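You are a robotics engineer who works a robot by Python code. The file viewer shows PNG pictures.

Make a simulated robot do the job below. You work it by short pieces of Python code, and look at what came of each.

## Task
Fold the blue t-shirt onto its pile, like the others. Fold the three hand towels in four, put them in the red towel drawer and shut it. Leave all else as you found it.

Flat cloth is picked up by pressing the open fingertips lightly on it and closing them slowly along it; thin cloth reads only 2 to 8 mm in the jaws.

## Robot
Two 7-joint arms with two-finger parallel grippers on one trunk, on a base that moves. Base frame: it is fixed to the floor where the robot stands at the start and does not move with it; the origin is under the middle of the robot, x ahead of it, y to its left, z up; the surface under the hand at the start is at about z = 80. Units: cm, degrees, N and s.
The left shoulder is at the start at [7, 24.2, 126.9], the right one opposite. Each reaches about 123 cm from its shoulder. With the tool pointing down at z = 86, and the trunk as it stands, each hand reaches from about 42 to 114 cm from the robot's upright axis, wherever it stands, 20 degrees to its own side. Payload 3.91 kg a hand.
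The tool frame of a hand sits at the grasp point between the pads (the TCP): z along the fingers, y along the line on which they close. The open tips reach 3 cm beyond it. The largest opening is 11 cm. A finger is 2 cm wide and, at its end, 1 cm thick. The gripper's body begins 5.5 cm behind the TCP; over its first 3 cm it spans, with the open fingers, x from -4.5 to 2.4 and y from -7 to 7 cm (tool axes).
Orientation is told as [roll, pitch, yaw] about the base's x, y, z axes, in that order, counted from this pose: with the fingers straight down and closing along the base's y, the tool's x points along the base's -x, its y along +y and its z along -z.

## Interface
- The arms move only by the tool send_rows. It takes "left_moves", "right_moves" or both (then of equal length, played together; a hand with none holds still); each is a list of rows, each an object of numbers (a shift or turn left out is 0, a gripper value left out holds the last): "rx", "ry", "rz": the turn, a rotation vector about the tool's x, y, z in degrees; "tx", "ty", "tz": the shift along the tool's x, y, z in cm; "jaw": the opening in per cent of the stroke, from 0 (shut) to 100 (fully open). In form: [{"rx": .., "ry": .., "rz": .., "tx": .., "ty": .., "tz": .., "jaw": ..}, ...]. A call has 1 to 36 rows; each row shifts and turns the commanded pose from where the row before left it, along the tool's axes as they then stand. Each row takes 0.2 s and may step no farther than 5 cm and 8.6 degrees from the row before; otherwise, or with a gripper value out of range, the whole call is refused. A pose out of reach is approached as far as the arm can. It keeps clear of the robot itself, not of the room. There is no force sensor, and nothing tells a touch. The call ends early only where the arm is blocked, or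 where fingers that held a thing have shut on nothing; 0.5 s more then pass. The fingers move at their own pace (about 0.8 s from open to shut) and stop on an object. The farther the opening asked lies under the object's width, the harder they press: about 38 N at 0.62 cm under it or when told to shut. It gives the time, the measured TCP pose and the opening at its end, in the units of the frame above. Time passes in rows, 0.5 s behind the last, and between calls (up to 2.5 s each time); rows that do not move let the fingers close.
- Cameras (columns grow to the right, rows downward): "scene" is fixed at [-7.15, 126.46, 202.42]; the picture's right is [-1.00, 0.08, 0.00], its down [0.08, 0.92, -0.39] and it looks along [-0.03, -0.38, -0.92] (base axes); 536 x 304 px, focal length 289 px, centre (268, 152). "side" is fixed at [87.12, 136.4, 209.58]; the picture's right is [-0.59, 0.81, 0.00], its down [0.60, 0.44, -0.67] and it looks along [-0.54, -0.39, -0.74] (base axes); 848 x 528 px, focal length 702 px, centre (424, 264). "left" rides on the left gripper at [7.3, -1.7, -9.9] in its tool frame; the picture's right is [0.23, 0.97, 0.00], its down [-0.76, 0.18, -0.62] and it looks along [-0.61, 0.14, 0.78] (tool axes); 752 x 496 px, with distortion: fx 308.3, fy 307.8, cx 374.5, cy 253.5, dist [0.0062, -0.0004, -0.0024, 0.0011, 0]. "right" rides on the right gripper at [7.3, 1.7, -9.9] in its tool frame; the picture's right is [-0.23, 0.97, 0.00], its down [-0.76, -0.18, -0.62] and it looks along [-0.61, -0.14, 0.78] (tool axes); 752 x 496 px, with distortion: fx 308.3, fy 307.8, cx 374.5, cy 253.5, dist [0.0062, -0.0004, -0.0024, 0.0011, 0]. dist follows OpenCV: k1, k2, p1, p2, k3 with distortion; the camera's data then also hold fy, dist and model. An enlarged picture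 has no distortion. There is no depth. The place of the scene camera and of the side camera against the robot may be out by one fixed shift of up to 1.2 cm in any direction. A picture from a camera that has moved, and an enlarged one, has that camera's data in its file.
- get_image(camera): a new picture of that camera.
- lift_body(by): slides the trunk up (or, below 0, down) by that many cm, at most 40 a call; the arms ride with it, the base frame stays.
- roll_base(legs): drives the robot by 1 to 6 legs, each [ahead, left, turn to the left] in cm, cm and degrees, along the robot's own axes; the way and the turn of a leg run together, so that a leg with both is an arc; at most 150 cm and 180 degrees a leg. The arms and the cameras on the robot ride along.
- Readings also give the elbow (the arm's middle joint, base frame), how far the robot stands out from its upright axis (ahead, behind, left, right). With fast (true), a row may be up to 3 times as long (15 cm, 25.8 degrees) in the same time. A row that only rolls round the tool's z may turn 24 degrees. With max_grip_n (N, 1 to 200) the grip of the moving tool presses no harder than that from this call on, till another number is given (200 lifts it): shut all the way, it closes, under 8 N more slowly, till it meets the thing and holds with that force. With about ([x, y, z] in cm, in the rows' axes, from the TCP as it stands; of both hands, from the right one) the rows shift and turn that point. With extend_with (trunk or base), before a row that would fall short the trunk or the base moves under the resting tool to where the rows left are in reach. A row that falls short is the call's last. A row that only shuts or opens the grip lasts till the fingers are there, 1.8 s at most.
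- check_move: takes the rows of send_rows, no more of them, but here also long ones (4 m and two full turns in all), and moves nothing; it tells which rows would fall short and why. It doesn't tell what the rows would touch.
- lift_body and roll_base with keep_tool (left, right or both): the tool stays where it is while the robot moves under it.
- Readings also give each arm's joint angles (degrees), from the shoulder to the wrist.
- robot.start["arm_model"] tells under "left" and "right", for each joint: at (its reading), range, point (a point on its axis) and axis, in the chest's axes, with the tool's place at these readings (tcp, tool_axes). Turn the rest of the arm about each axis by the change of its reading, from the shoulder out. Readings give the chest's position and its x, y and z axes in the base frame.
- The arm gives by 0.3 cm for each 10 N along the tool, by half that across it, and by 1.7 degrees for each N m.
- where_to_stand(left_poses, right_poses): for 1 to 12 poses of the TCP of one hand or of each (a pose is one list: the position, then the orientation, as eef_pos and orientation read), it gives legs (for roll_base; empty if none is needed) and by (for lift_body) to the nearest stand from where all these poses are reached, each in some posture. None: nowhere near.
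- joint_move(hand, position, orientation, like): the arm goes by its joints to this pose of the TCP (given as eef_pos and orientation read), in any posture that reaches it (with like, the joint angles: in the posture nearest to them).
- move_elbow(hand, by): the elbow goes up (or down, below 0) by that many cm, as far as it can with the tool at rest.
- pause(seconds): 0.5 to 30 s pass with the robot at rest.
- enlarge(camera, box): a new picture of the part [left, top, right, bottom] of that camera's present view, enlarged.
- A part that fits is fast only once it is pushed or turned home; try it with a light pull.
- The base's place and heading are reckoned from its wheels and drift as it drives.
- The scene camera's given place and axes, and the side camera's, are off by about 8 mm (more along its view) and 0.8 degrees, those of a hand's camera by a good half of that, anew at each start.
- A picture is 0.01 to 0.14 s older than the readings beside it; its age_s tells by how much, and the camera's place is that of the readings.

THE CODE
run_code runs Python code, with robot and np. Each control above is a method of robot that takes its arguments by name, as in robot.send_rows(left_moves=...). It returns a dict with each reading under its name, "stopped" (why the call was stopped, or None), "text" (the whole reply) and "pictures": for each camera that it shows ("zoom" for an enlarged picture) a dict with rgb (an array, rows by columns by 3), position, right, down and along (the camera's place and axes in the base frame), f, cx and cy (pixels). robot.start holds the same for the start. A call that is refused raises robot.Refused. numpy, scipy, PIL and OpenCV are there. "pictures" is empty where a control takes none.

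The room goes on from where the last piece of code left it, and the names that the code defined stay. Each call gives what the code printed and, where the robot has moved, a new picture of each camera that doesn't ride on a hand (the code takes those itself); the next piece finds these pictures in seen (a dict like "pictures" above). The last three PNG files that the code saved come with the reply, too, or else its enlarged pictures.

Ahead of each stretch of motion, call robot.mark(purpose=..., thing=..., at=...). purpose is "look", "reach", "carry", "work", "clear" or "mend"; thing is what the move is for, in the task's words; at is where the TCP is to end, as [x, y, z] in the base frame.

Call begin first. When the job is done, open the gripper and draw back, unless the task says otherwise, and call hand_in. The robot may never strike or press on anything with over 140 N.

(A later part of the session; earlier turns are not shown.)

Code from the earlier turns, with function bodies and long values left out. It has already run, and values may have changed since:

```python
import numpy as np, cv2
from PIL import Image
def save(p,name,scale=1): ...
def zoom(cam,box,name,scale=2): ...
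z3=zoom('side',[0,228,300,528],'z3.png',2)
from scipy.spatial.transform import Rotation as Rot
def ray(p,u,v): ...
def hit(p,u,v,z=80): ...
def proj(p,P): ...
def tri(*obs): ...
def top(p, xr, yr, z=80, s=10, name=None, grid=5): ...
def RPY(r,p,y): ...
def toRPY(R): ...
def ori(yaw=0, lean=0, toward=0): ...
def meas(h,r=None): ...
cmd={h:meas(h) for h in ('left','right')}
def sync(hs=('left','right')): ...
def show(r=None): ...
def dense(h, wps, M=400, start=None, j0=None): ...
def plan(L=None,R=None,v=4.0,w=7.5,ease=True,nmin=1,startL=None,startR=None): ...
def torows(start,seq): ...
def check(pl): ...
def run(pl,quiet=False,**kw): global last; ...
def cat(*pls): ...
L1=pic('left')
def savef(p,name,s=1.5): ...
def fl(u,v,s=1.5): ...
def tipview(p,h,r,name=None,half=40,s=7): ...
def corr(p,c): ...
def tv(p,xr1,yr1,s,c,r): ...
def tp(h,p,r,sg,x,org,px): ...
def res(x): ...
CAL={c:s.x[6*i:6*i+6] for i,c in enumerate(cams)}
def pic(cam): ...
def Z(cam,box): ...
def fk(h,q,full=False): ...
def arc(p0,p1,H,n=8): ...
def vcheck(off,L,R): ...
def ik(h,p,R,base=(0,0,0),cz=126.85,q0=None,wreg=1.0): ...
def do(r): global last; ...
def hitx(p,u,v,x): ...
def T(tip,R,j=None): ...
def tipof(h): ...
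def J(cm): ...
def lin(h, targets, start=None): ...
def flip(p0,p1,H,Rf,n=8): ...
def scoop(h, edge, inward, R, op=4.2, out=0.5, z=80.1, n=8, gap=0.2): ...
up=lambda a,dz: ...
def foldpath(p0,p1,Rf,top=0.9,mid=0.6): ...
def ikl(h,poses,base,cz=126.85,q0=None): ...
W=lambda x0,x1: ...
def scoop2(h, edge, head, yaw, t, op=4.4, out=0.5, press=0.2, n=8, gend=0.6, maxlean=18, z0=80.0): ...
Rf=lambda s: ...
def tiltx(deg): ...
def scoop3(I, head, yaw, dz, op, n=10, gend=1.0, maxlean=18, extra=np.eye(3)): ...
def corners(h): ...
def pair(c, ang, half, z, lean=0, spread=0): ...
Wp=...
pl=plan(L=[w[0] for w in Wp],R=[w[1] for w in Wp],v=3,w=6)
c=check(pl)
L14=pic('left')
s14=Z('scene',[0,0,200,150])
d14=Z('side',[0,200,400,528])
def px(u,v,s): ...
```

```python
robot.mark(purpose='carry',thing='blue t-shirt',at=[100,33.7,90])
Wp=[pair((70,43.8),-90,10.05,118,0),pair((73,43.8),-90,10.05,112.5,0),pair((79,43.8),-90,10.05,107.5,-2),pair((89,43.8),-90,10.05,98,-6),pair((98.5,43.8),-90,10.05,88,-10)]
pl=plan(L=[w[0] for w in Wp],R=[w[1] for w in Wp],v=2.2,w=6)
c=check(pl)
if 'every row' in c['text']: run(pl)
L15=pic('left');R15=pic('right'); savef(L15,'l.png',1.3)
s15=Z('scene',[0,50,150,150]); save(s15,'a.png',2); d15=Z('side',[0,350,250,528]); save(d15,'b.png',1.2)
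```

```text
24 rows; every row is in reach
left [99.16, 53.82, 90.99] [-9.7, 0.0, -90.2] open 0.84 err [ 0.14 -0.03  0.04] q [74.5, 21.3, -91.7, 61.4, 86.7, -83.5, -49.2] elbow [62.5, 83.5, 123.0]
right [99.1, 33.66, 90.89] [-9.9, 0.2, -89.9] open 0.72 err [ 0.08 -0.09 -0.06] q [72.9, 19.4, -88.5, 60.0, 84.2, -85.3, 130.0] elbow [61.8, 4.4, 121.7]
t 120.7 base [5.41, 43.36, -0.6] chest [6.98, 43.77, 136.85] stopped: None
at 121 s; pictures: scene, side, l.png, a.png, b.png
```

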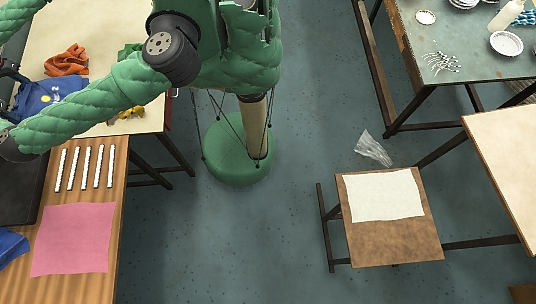

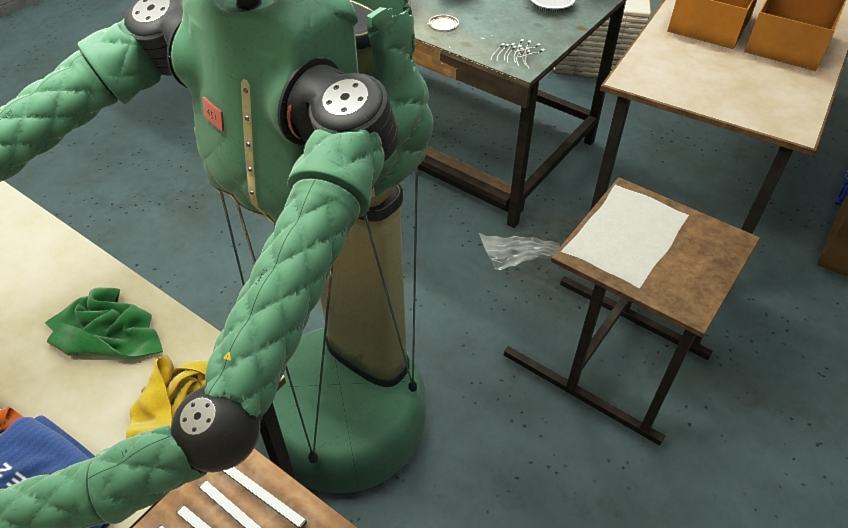

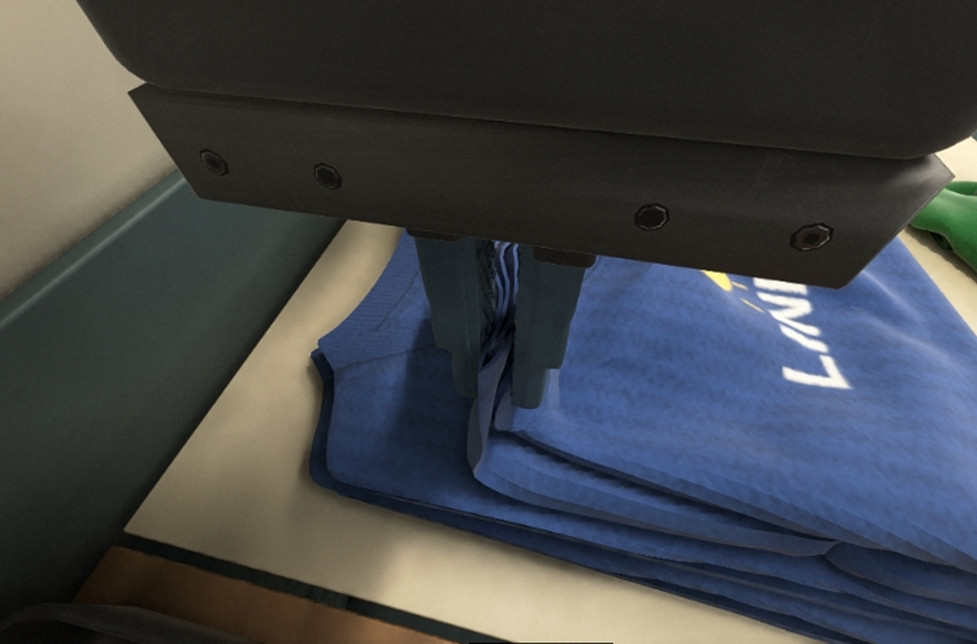

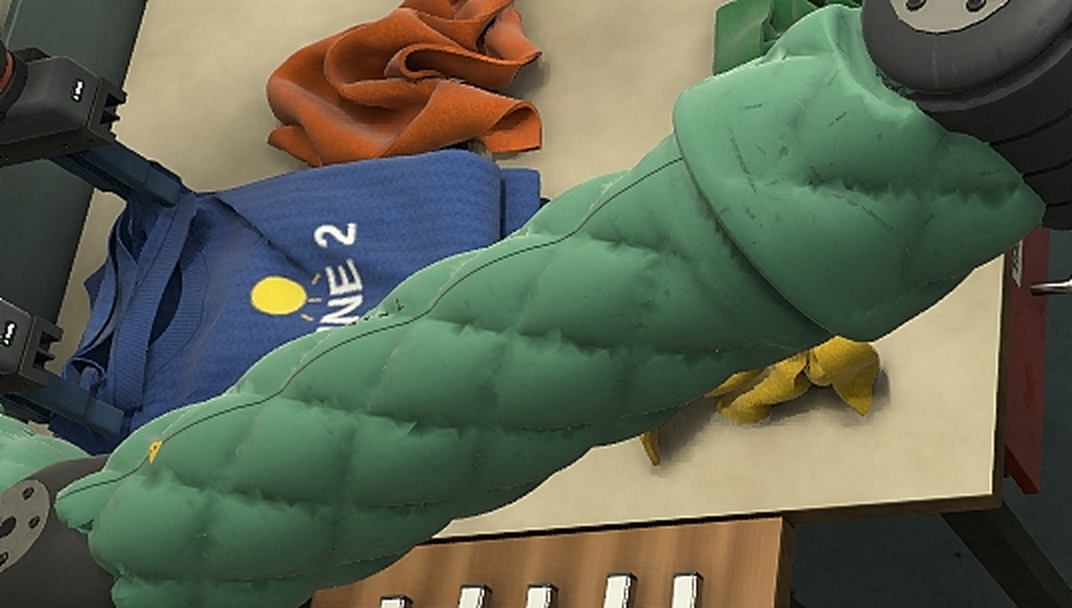

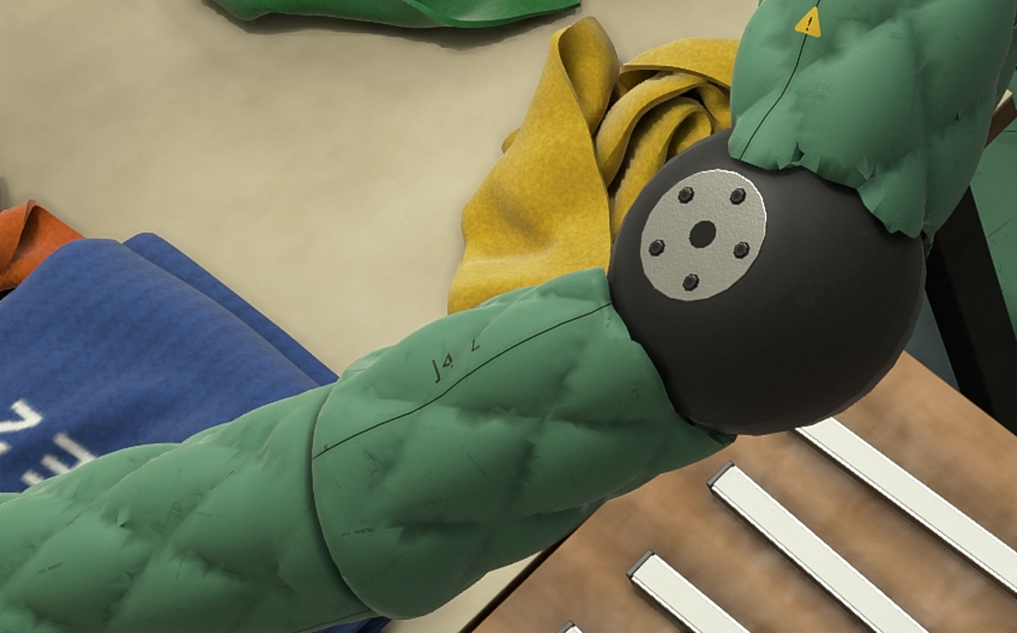

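```python
robot.mark(purpose='carry',thing='blue t-shirt',at=[100,33.7,88.3])
def pj(c,z,lean,j): return [(w[0],w[1],j) for w in pair((c,43.8),-90,10.05,z,lean)]
steps=[(pj(99.4,85.6,-12,0),3),(pj(99.9,85.4,-12,J(2.6)),3),(pj(105.5,85.2,10,J(2.6)),6)]
run({h:lin(h,[(s[i],n) for s,n in steps]) for i,h in enumerate(('left','right'))},quiet=True)
robot.mark(purpose='clear',thing='blue t-shirt',at=[84,30,108])
pl=plan(L=[T((104.5,53.9,91),ori(-90,10,0)),T((97,52,100),ori(-70,5,0),J(4)),T((86,50,105),ori(-40))],R=[T((104.5,33.7,91),ori(-90,10,0)),T((96,30,100),ori(-60,5,0),J(4)),T((82,24,106),ori(-15))],v=4,w=8)
run(pl)
L16=pic('left');R16=pic('right'); savef(L16,'l.png',1.3); savef(R16,'r.png',1.3)
s16=Z('scene',[0,60,120,145]); save(s16,'a.png',2)
```

```text
left [85.98, 49.96, 108.0] [0.1, 0.0, -40.0] open 3.99 err [-0.02 -0.04  0.  ] q [82.3, 32.7, -89.2, 96.6, 82.6, -87.2, 24.6] elbow [59.9, 93.5, 130.6]
right [81.93, 23.9, 108.91] [0.2, -0.1, -15.0] open 4.05 err [-0.07 -0.1  -0.09] q [84.2, 45.4, -91.3, 105.2, 84.1, -85.4, 74.4] elbow [51.9, -16.9, 132.7]
t 127.3 base [5.4, 43.36, -0.6] chest [6.72, 43.63, 136.83] stopped: None
at 127 s; pictures: scene, side, l.png, r.png, a.png
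```

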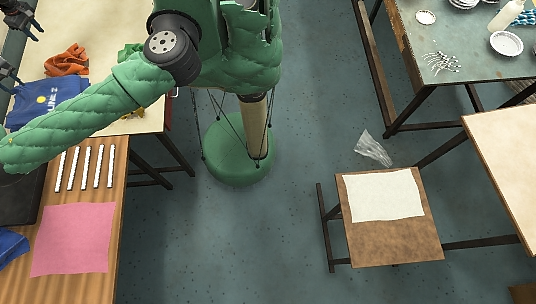

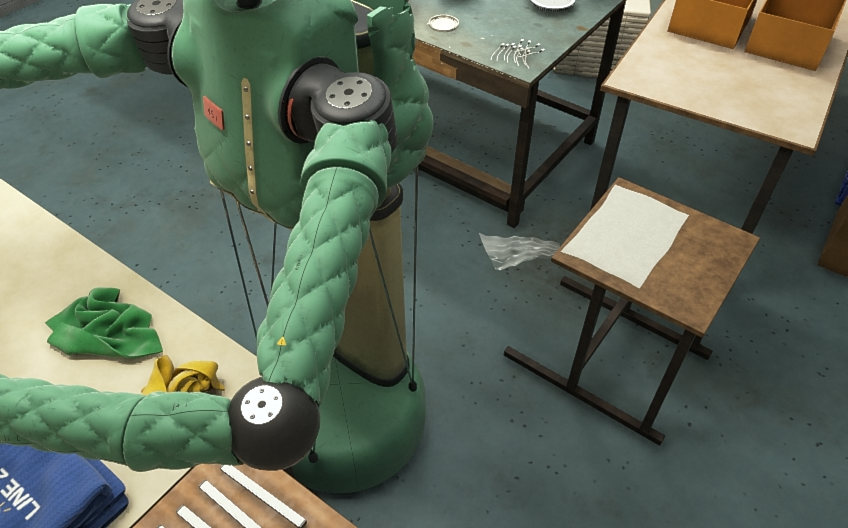

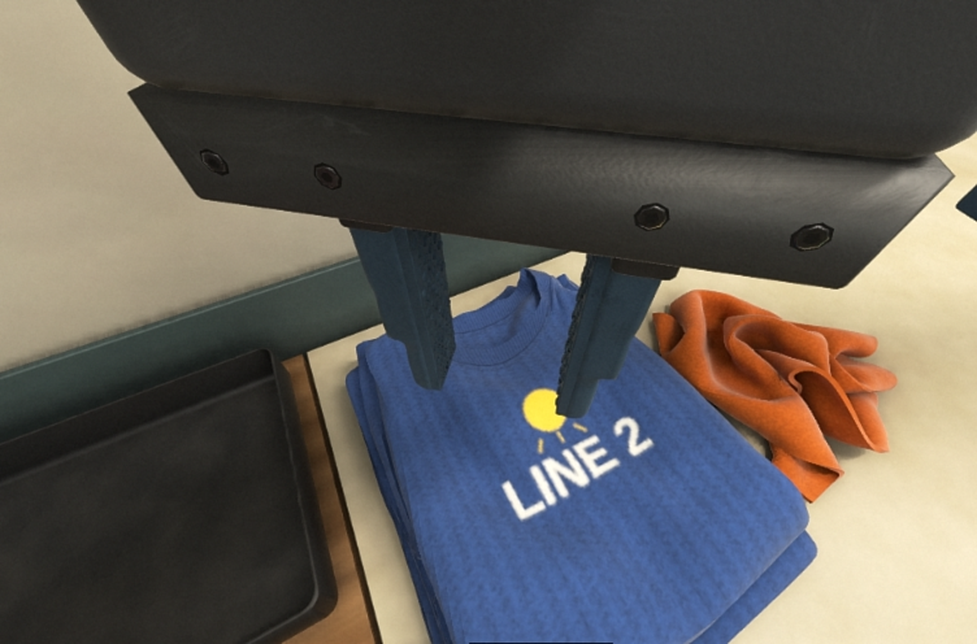

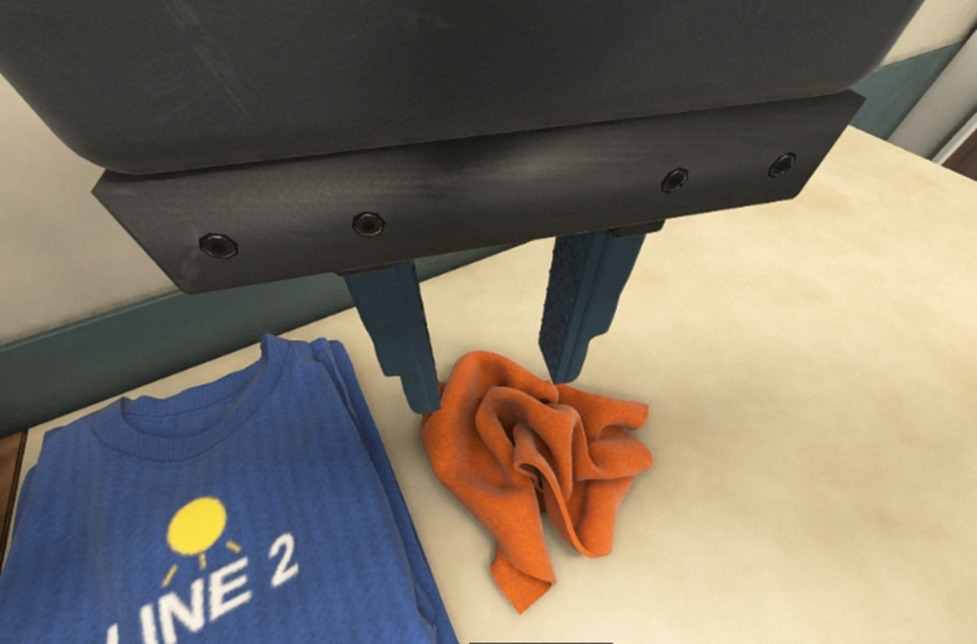

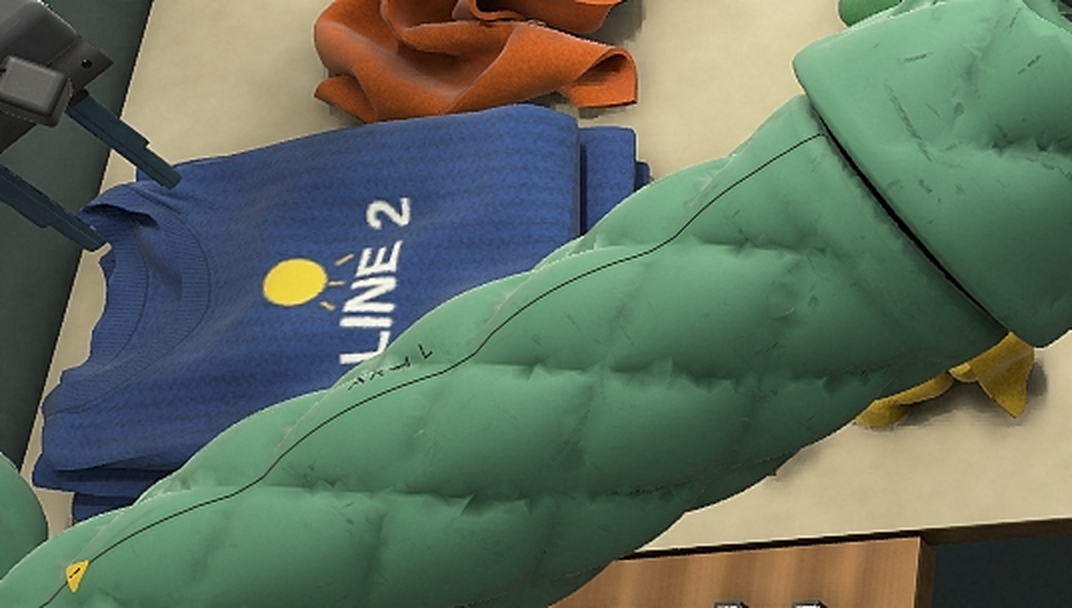

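```python
X,e=tri((R16,*fl(197,526,1.3)),(s16,*px(295,282,2))); print('logo',X,e, tri((R16,*fl(197,526,1.3)),(L16,*fl(543,409,1.3))))
print('2 corner',tri((R16,*fl(298,571,1.3)),(L16,*fl(652,443,1.3))))
print('collar tip',tri((R16,*fl(268,336,1.3)),(L16,*fl(524,269,1.3))))
Image.fromarray(np.hstack([top(L16,(68,114),(22,64),85,13),top(R16,(68,114),(22,64),85,13)])).save('a.png')
zo=Z('right',[230,10,440,240]); savef(zo,'b.png',1.6)
zc=Z('right',[440,60,752,260]); savef(zc,'c.png',1.4)
```

```text
logo [91.33 43.58 85.9 ] [0.15, 0.15] (array([90.94, 43.14, 86.68]), [0.14, 0.14])
2 corner (array([84.56, 37.23, 86.95]), [0.1, 0.1])
collar tip (array([106.38,  36.  ,  86.35]), [0.07, 0.07])
at 127 s; pictures: a.png, b.png, c.png
```

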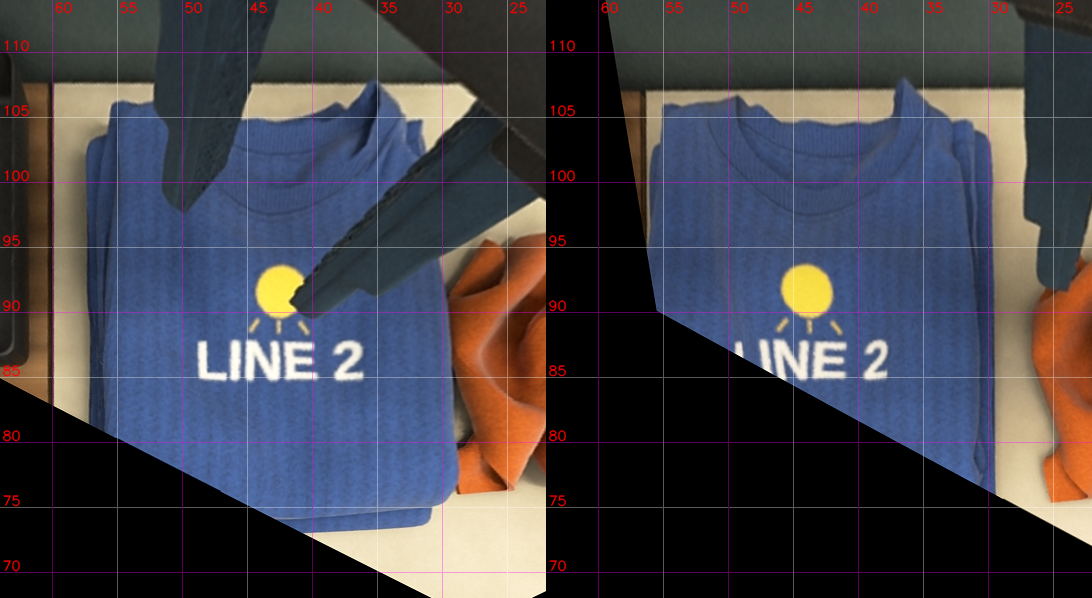

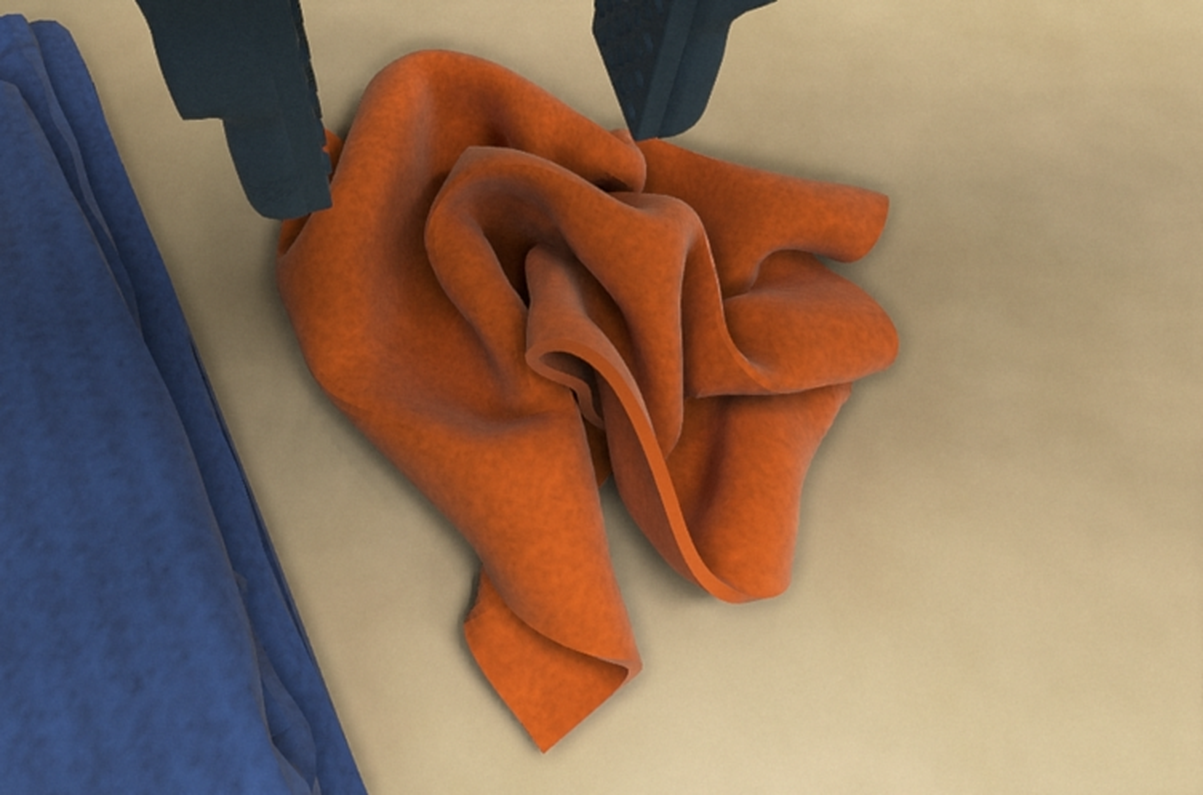

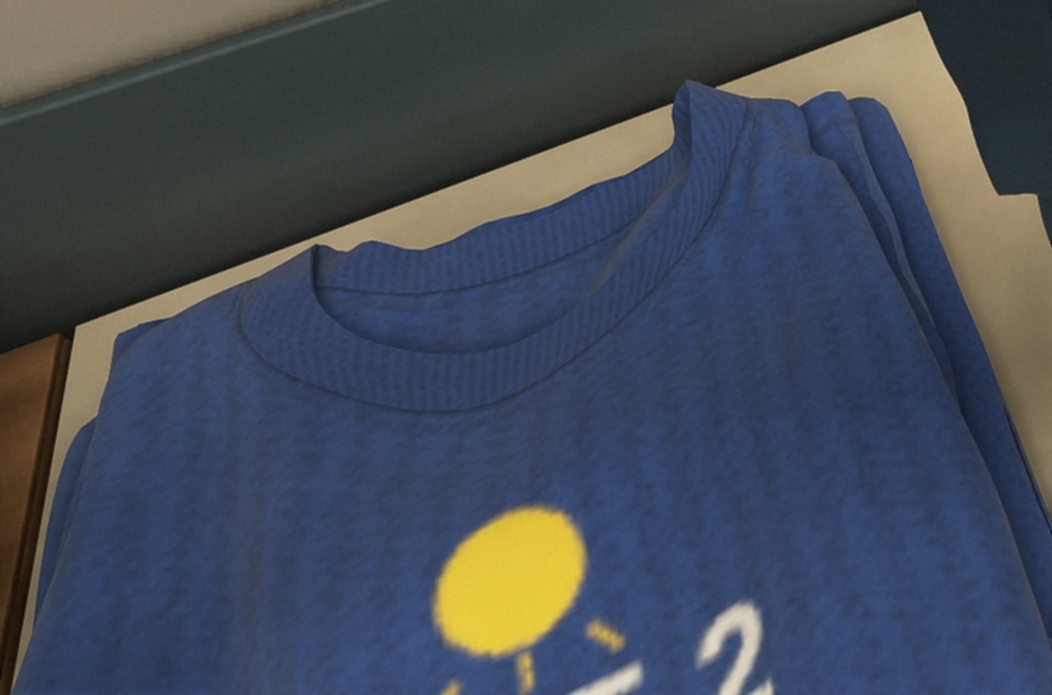

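```python
dg=Z('side',[35,275,175,370]); save(dg,'a.png',1.4)
def crop(p,c,half,s,flip=False):
    u,v=np.round(proj(p,np.array(c,float))).astype(int); H,W=p['rgb'].shape[:2]
    im=np.asarray(p['rgb'])[max(v-half,0):v+half,max(u-half,0):u+half].astype(np.uint8)
    if flip: im=im[::-1,::-1]
    return cv2.resize(np.ascontiguousarray(im),None,fx=s,fy=s,interpolation=cv2.INTER_CUBIC)
L1c=corr(L1,CAL['left'])
Image.fromarray(np.hstack([top(L1c,(40,66),(2,38),81.5,20,grid=0),top(L14,(40,66),(2,38),81.5,20,grid=0)])).save('b.png')
Image.fromarray(np.hstack([top(L1c,(40,70),(34,60),81.5,20,grid=0),top(L14,(40,70),(34,60),81.5,20,grid=0),top(corr(z3,CAL['side']),(40,70),(34,60),81.5,20,grid=0)])).save('c.png')
```

```text
at 127 s; pictures: a.png, b.png, c.png
```

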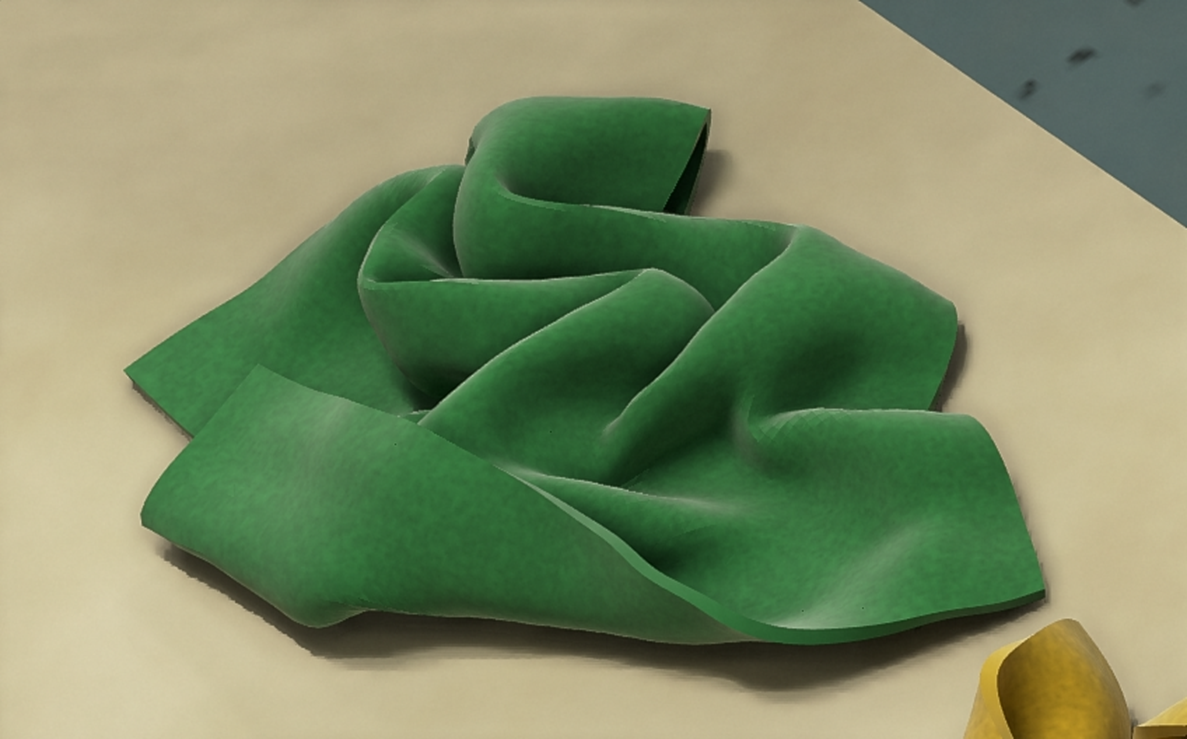

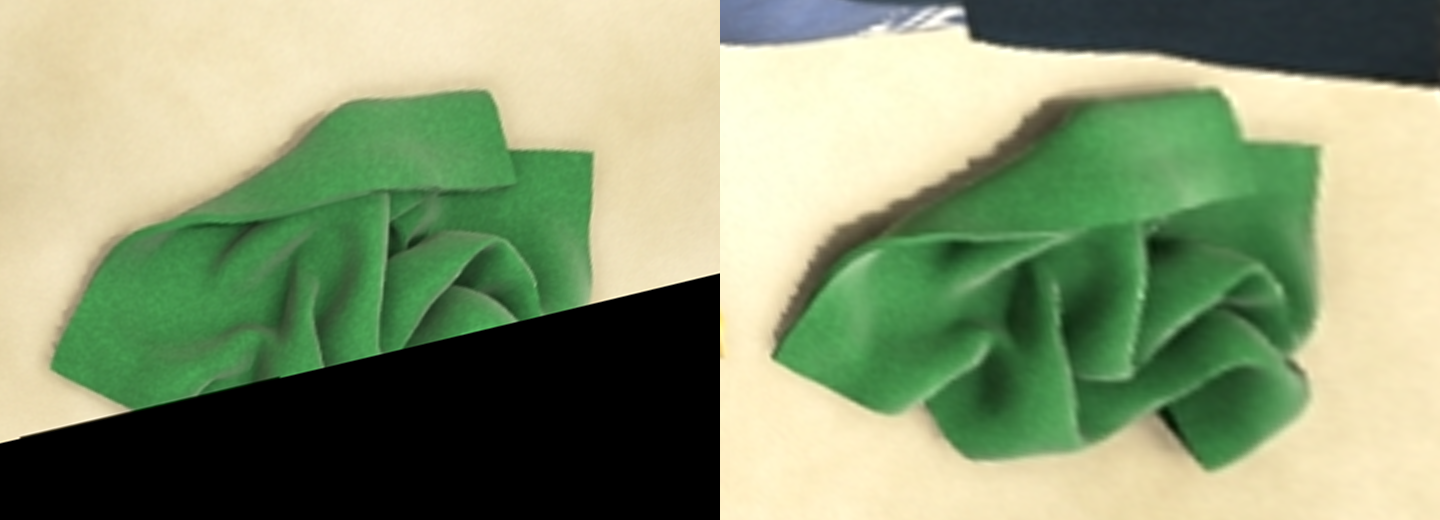

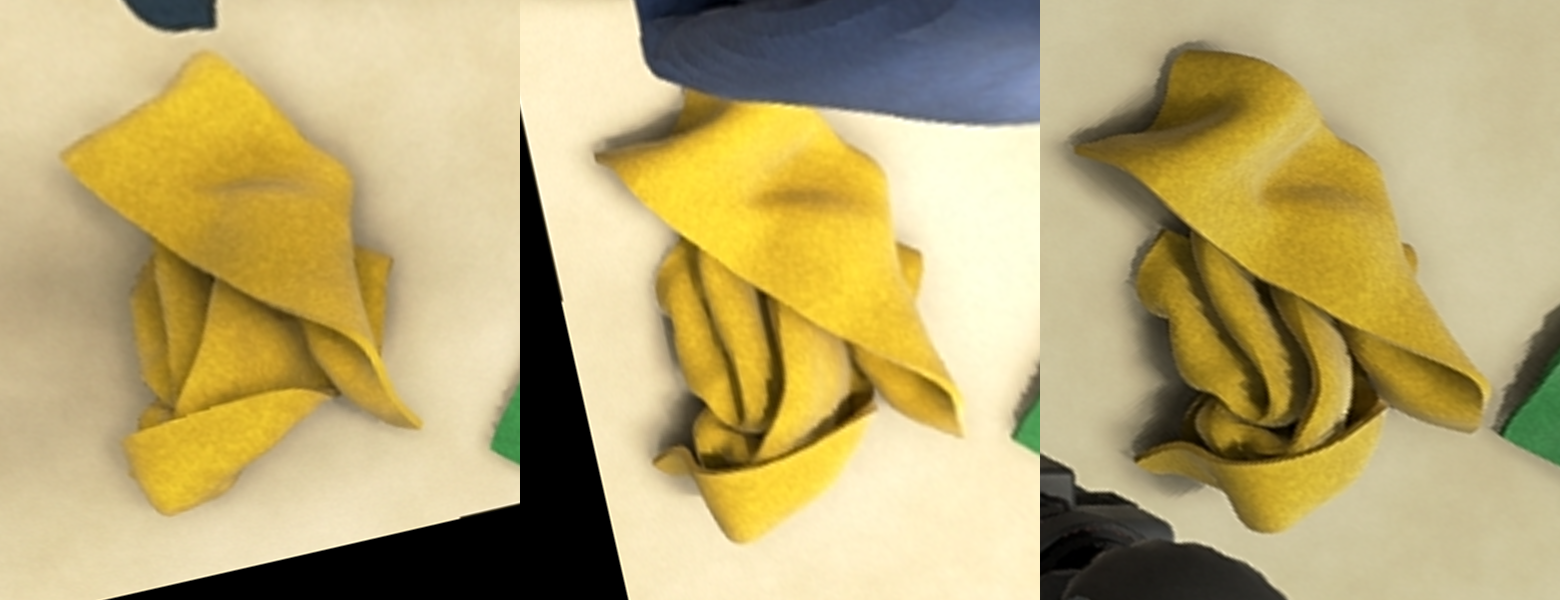

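```python
robot.mark(purpose='reach',thing='green hand towel',at=[57,6,97])
do(robot.roll_base(legs=[[-3,-46,0]]))
pl=plan(L=[T((66,24,103),ori(-35)),T((49,34,92),ori(-30),J(4.4))],R=[T((68,-8,102),ori(30)),T((58,5,93),ori(60,15,90),J(3.5))],v=4.6,w=8)
c=check(pl)
if 'every row' in c['text']: run(pl)
L17=pic('left');R17=pic('right'); savef(L17,'l.png',1.4); savef(R17,'r.png',1.4)
```

```text
left [82.33, 4.98, 107.96] [0.0, 0.0, -40.1] open 3.99 err [0. 0. 0.] q [82.3, 32.8, -89.2, 96.6, 82.6, -87.2, 24.6] elbow [56.2, 48.5, 130.6]
right [78.2, -21.05, 108.96] [0.1, -0.1, -15.2] open 4.05 err [0. 0. 0.] q [84.3, 45.3, -91.3, 105.2, 84.1, -85.5, 74.5] elbow [48.2, -62.0, 132.8]
t 130.6 base [1.28, -1.38, -0.6] chest [3.05, -1.24, 136.82] stopped: None
12 rows; every row is in reach
left [49.09, 33.78, 94.97] [0.3, -0.1, -30.1] open 4.29 err [ 0.09 -0.22 -0.03] q [67.3, 76.6, -97.7, 135.5, 63.5, -73.6, 33.9] elbow [24.2, 74.5, 130.2]
right [58.05, 3.95, 95.78] [7.6, -12.9, 59.2] open 3.45 err [ 0.05 -0.27 -0.12] q [73.0, 30.7, -98.3, 119.4, 68.3, -67.7, 30.4] elbow [54.0, -50.6, 122.3]
t 134.6 base [1.28, -1.34, -0.5] chest [2.61, -0.88, 136.81] stopped: None
at 135 s; pictures: scene, side, l.png, r.png
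```

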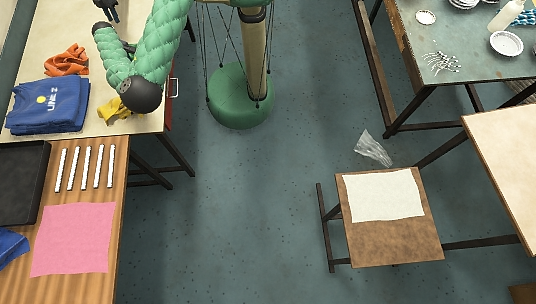

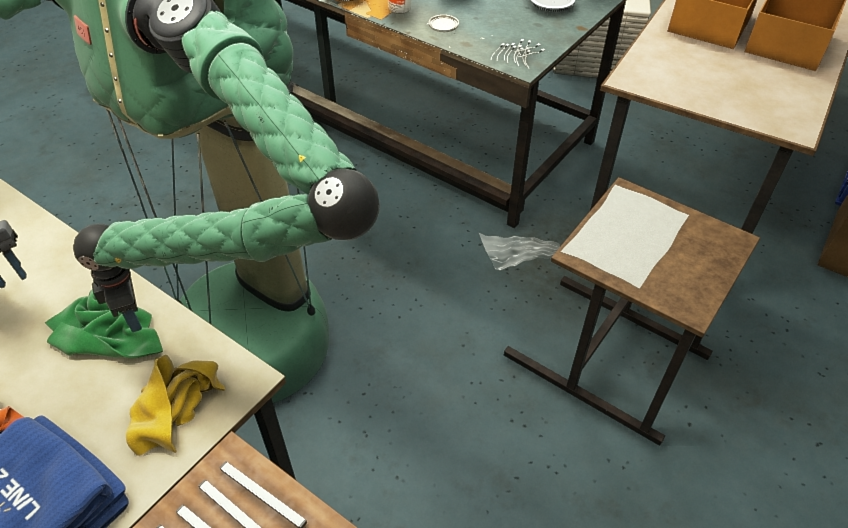

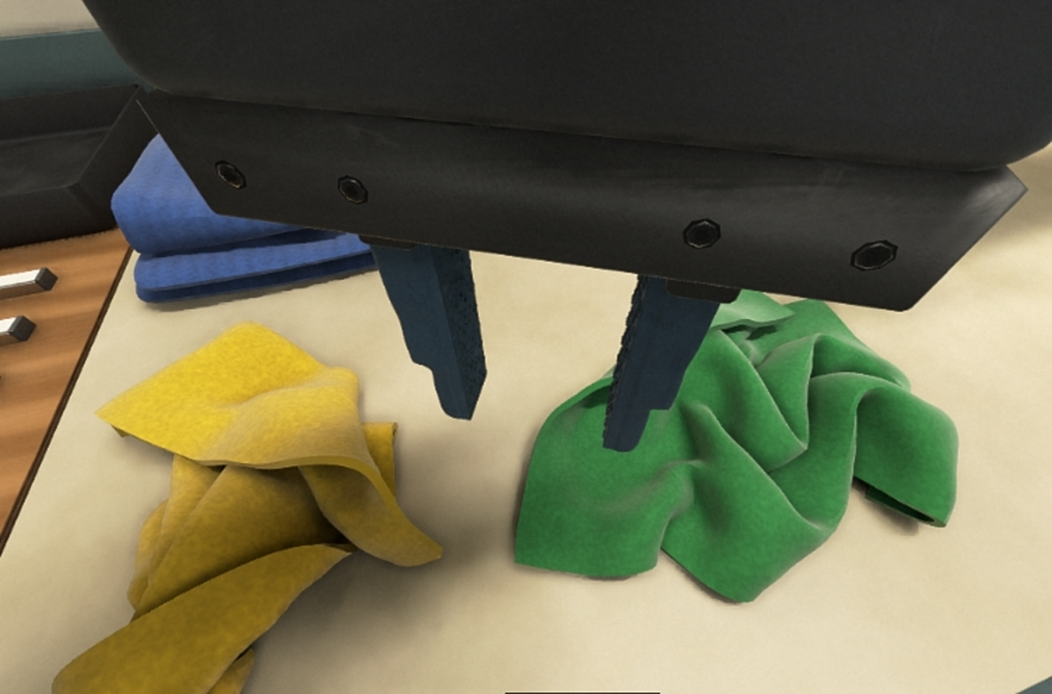

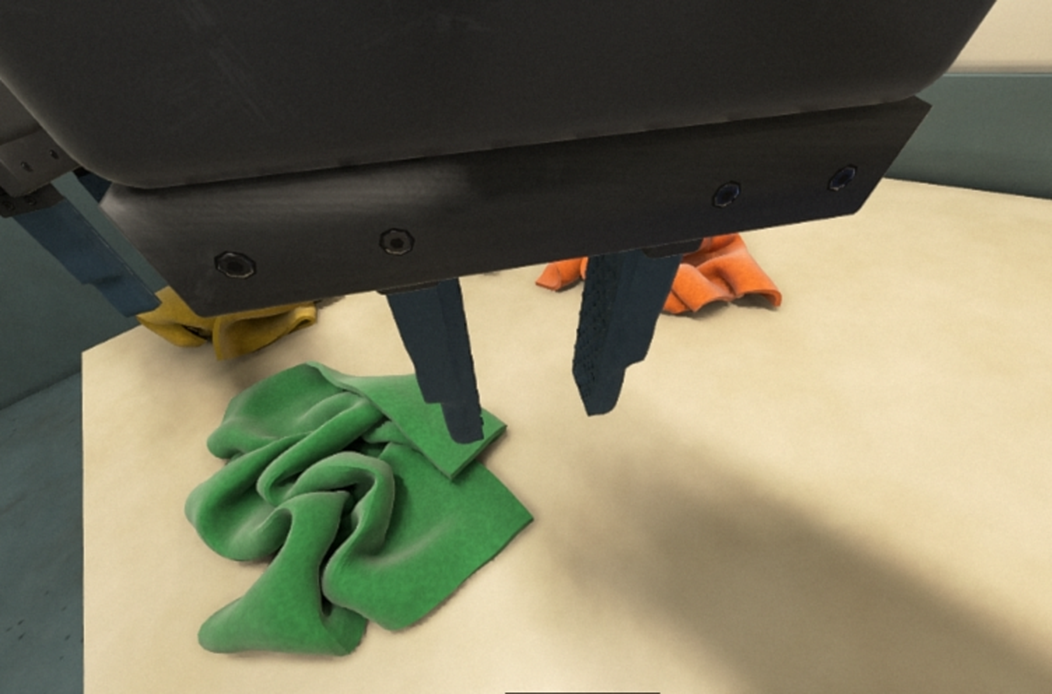

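```python
zr=Z('right',[360,130,500,240]); savef(zr,'r.png',1.4)
zl=Z('left',[140,230,280,310]); savef(zl,'l.png',1.0)
print('gC',tri((R17,*fl(452,479,1.4)),(L17,*fl(793,314,1.4))),tri((R17,*fl(452,479,1.4)),(dg,*px(258,366,1.4))))
print('gF',tri((R17,*fl(507,426,1.4)),(dg,*px(141,522,1.4))))
print('gA',tri((R17,*fl(533,517,1.4)),(dg,*px(125,371,1.4))),hit(R17,*fl(533,517,1.4),80.4))
print('gB',tri((L17,*fl(514,562,1.4)),(dg,*px(1045,591,1.4))),hit(L17,*fl(514,562,1.4),80.4))
top(L17,(40,62),(20,42),80.6,30,'a.png',grid=2)
```

```text
gC (array([56.22, 12.6 , 81.9 ]), [0.11, 0.11]) (array([56.45, 12.6 , 81.73]), [0.32, 0.32])
gF (array([61.61, 13.85, 80.68]), [0.29, 0.29])
gA (array([58.56,  8.02, 80.05]), [0.27, 0.27]) [58.22  7.91 80.4 ]
gB (array([47.59, 35.6 , 79.57]), [0.07, 0.07]) [47.35 35.65 80.4 ]
at 135 s; pictures: r.png, l.png, a.png
```

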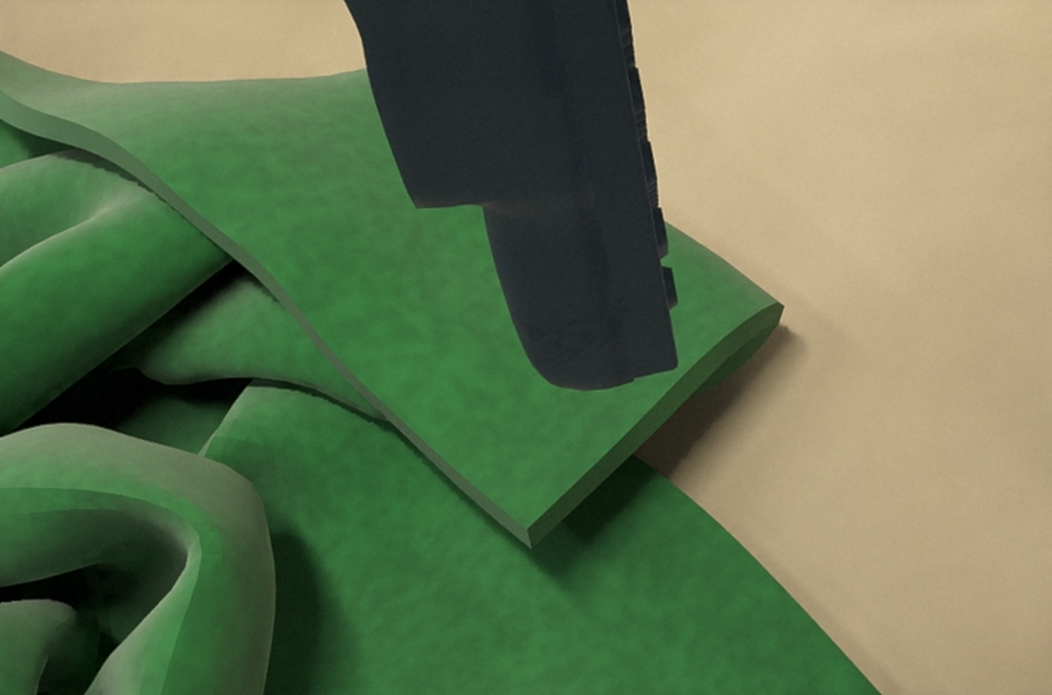

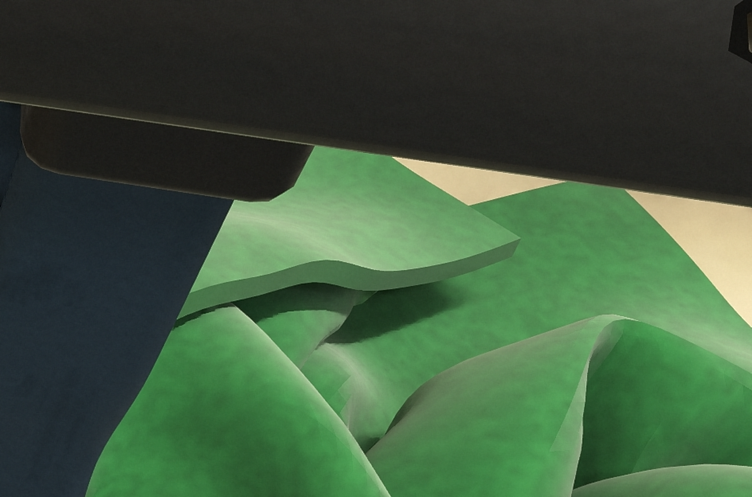

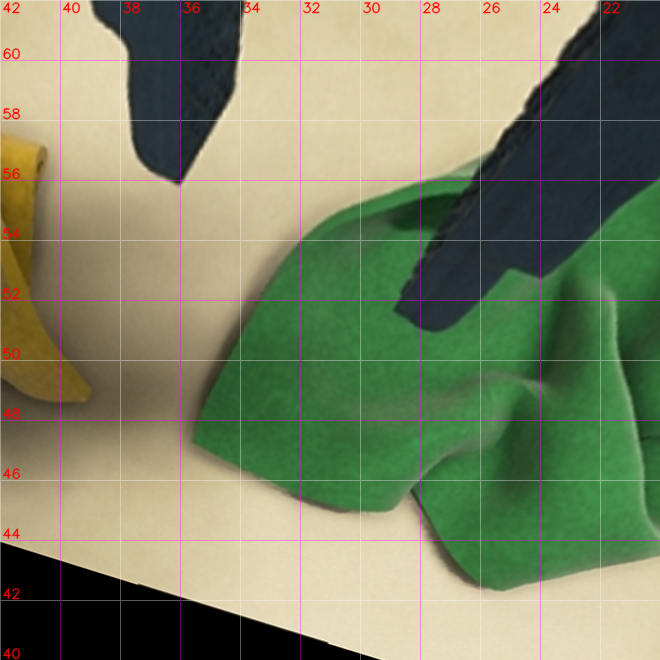

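```python
ZT=80.05
def fix(hs=('left','right')):
    # in free air: take over the measured position (and the orientation if it has strayed)
    for h in hs:
        p,R=meas(h); a=np.degrees(Rot.from_matrix(R@cmd[h][1].T).magnitude())
        cmd[h]=(p,R if a>0.7 else cmd[h][1])
def slant(C,head,yaw,lean,g,j=None):
    # C: inner tip edge of the lower finger
    d=np.array([np.cos(np.radians(head)),np.sin(np.radians(head)),0]); u=d*np.cos(np.radians(lean))+np.array([0,0,np.sin(np.radians(lean))])
    return T(np.array(C,float)+u*g/2,ori(yaw,lean,head),J(g) if j is None else j)
fix()
aL,sL=scoop3((47.75,31.9,80.15),-115.5,-25.5,0.2,3.7,gend=0.6,maxlean=12,n=8)
pre=slant((56.7,11.0,81.25),70,160,48,2.6); ins=slant((57.9,14.7,81.25),70,160,48,2.6)
robot.mark(purpose='reach',thing='green hand towel',at=list(pre[0]))
pl=plan(L=[up(aL,8),up(aL,4),up(aL,1.2)],R=[T((57,6,91),ori(110,30,80),J(2.6)),(pre[0]+np.array([-0.5,-1.5,3]),pre[1],pre[2]),pre],v=3,w=8)
c=check(pl)
if 'every row' in c['text']: run(pl)
print(corners('right'))
savef(Z('right',[230,60,530,300]),'r.png',1.3)
```

```text
16 rows; every row is in reach
left [48.57, 33.73, 84.2] [-2.9, 0.0, -25.4] open 3.69 err [-0.04  0.03 -0.05] q [60.2, 72.4, -101.9, 127.5, 57.7, -63.4, 38.3] elbow [26.3, 73.2, 126.5]
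right [56.22, 9.72, 84.25] [-48.0, 0.3, 160.1] open 2.73 err [-0.02 -0.    0.03] q [65.7, 30.2, -111.8, 115.4, 16.5, -31.2, -39.8] elbow [51.5, -50.4, 115.8]
t 138.3 base [1.28, -1.34, -0.5] chest [2.57, -0.83, 136.91] stopped: None
[array([56.68, 10.95, 81.23]), array([57.29, 12.67, 83.26])]
at 138 s; pictures: scene, side, r.png
```

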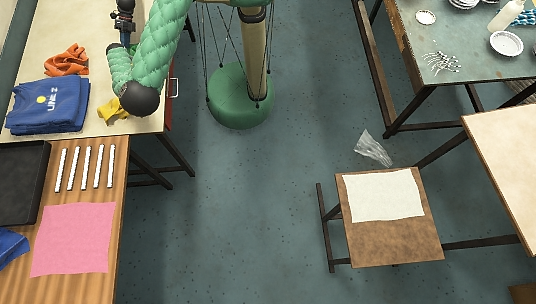

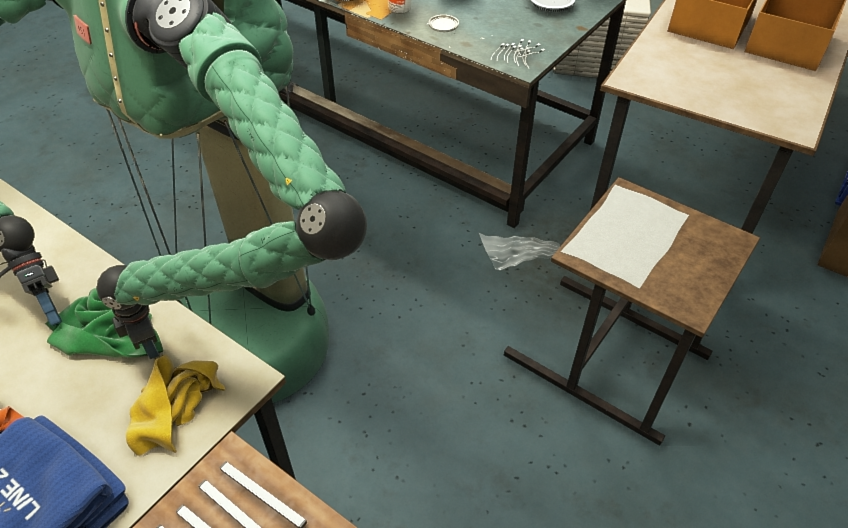

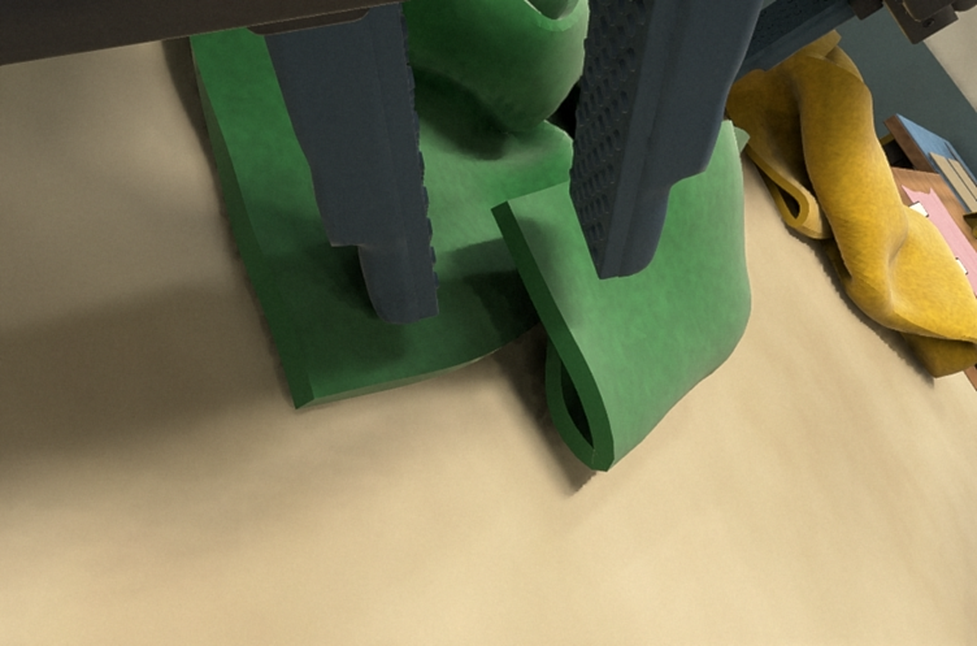

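```python
ins=slant((57.4,14.6,81.25),70,160,48,2.6); cl=slant((57.4,14.6,81.4),70,160,48,0.4,0)
robot.mark(purpose='reach',thing='green hand towel',at=list(cl[0]))
run({'left':lin('left',[(aL,4)])+sL,'right':lin('right',[(ins,4),(cl,8),((None,None,0),1)])})
savef(Z('right',[230,60,530,300]),'r.png',1.1); savef(Z('left',[230,60,530,300]),'l.png',1.1)
```

```text
left [48.2, 32.76, 83.22] [-11.6, -0.3, -25.6] open 0.42 err [0.06 0.03 0.2 ] q [58.7, 72.8, -100.9, 125.2, 66.6, -56.9, 31.4] elbow [25.8, 73.3, 126.3]
right [56.72, 12.65, 83.69] [-48.0, -0.1, 160.2] open 0.36 err [0.04 0.02 0.13] q [65.2, 27.0, -111.2, 112.9, 17.4, -31.5, -39.4] elbow [52.5, -47.6, 114.9]
t 140.9 base [1.28, -1.34, -0.5] chest [2.51, -0.81, 136.9] stopped: None
at 141 s; pictures: scene, side, r.png, l.png
```

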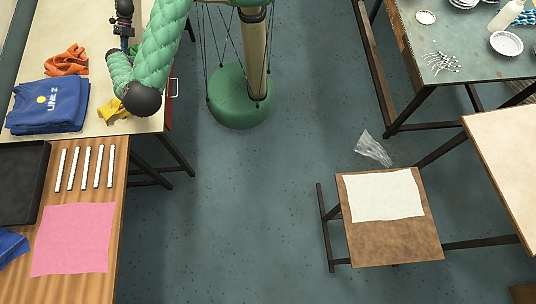

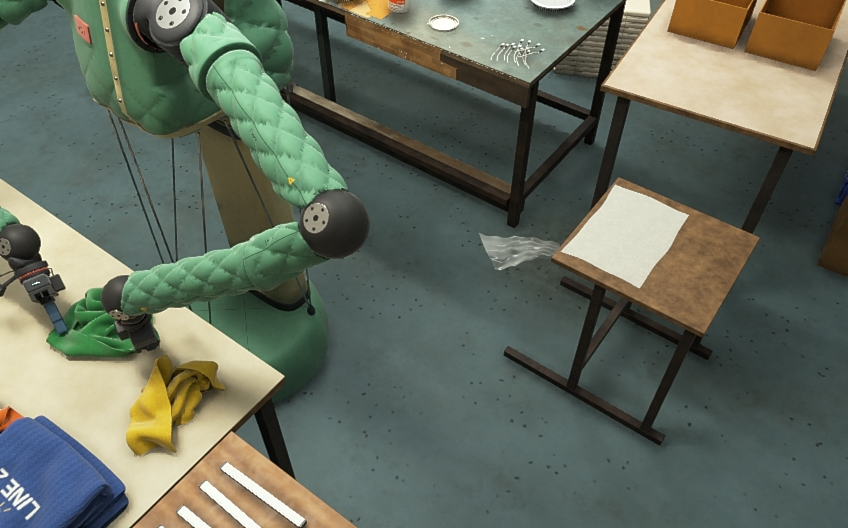

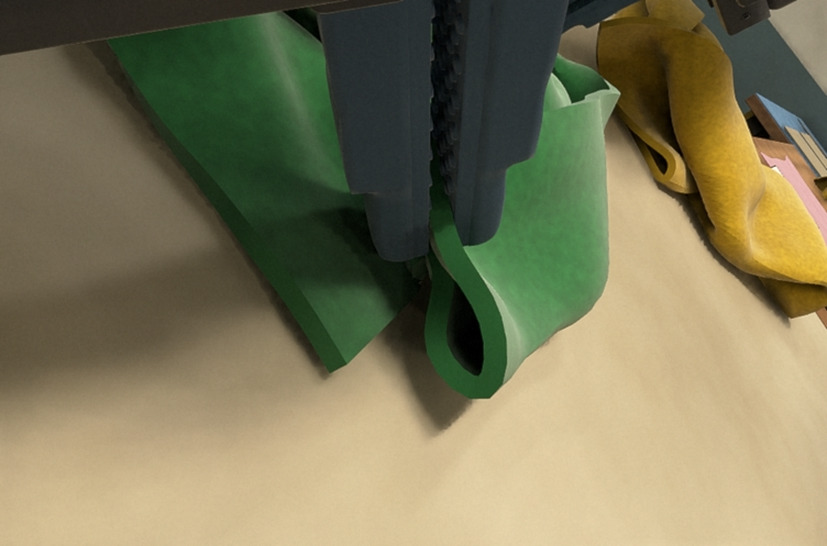

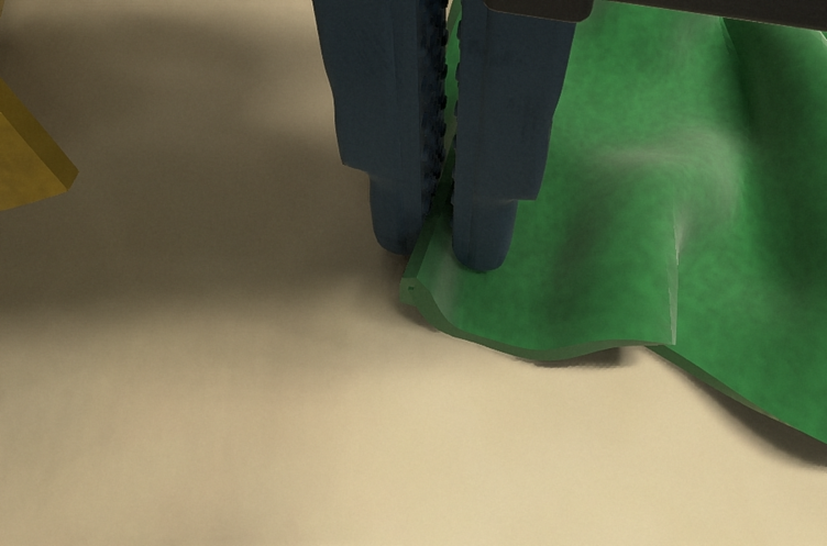

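```python
robot.mark(purpose='carry',thing='green hand towel',at=[60,-27,138])
def hang(x,yc,w,z,lean=0,inl=0):
    # lean: tips toward +x; inl: tips toward each other
    A=Rot.from_euler('y',-lean,degrees=True).as_matrix()
    return T((x,yc+w/2,z),A@ori(-90,inl,-90)),T((x,yc-w/2,z),A@ori(90,inl,90))
hl,hr=hang(60,-15,24,135,10,10)
pl=plan(L=[T((49,31,90),ori(-35,10,-115)),T((53,23,112),ori(-65,10,-100)),T((57,11,128),ori(-85,12,-60)),hl],
        R=[T((57.5,12,91),ori(150,38,72)),T((57,1,112),ori(115,20,80)),T((58,-12.5,128),ori(95,14,60)),hr],v=4,w=7)
c=check(pl)
if 'every row' in c['text']: run(pl)
L18=pic('left');R18=pic('right'); savef(L18,'l.png',1.3); savef(R18,'r.png',1.3)
```

```text
19 rows; every row is in reach
left [59.3, -2.86, 137.99] [10.0, -9.9, -91.8] open 0.42 err [-0.19 -0.38  0.08] q [102.0, 34.5, -77.8, 125.0, 98.4, -89.9, 2.0] elbow [54.6, 50.0, 147.4]
right [59.35, -27.58, 138.04] [-10.1, -10.4, 92.2] open 0.27 err [-0.14 -0.06  0.13] q [119.4, 65.6, -97.0, 129.7, 107.4, -83.5, -27.3] elbow [30.2, -73.5, 149.2]
t 145.4 base [1.28, -1.34, -0.5] chest [2.67, -1.57, 136.9] stopped: None
at 147 s; pictures: scene, side, l.png, r.png
```

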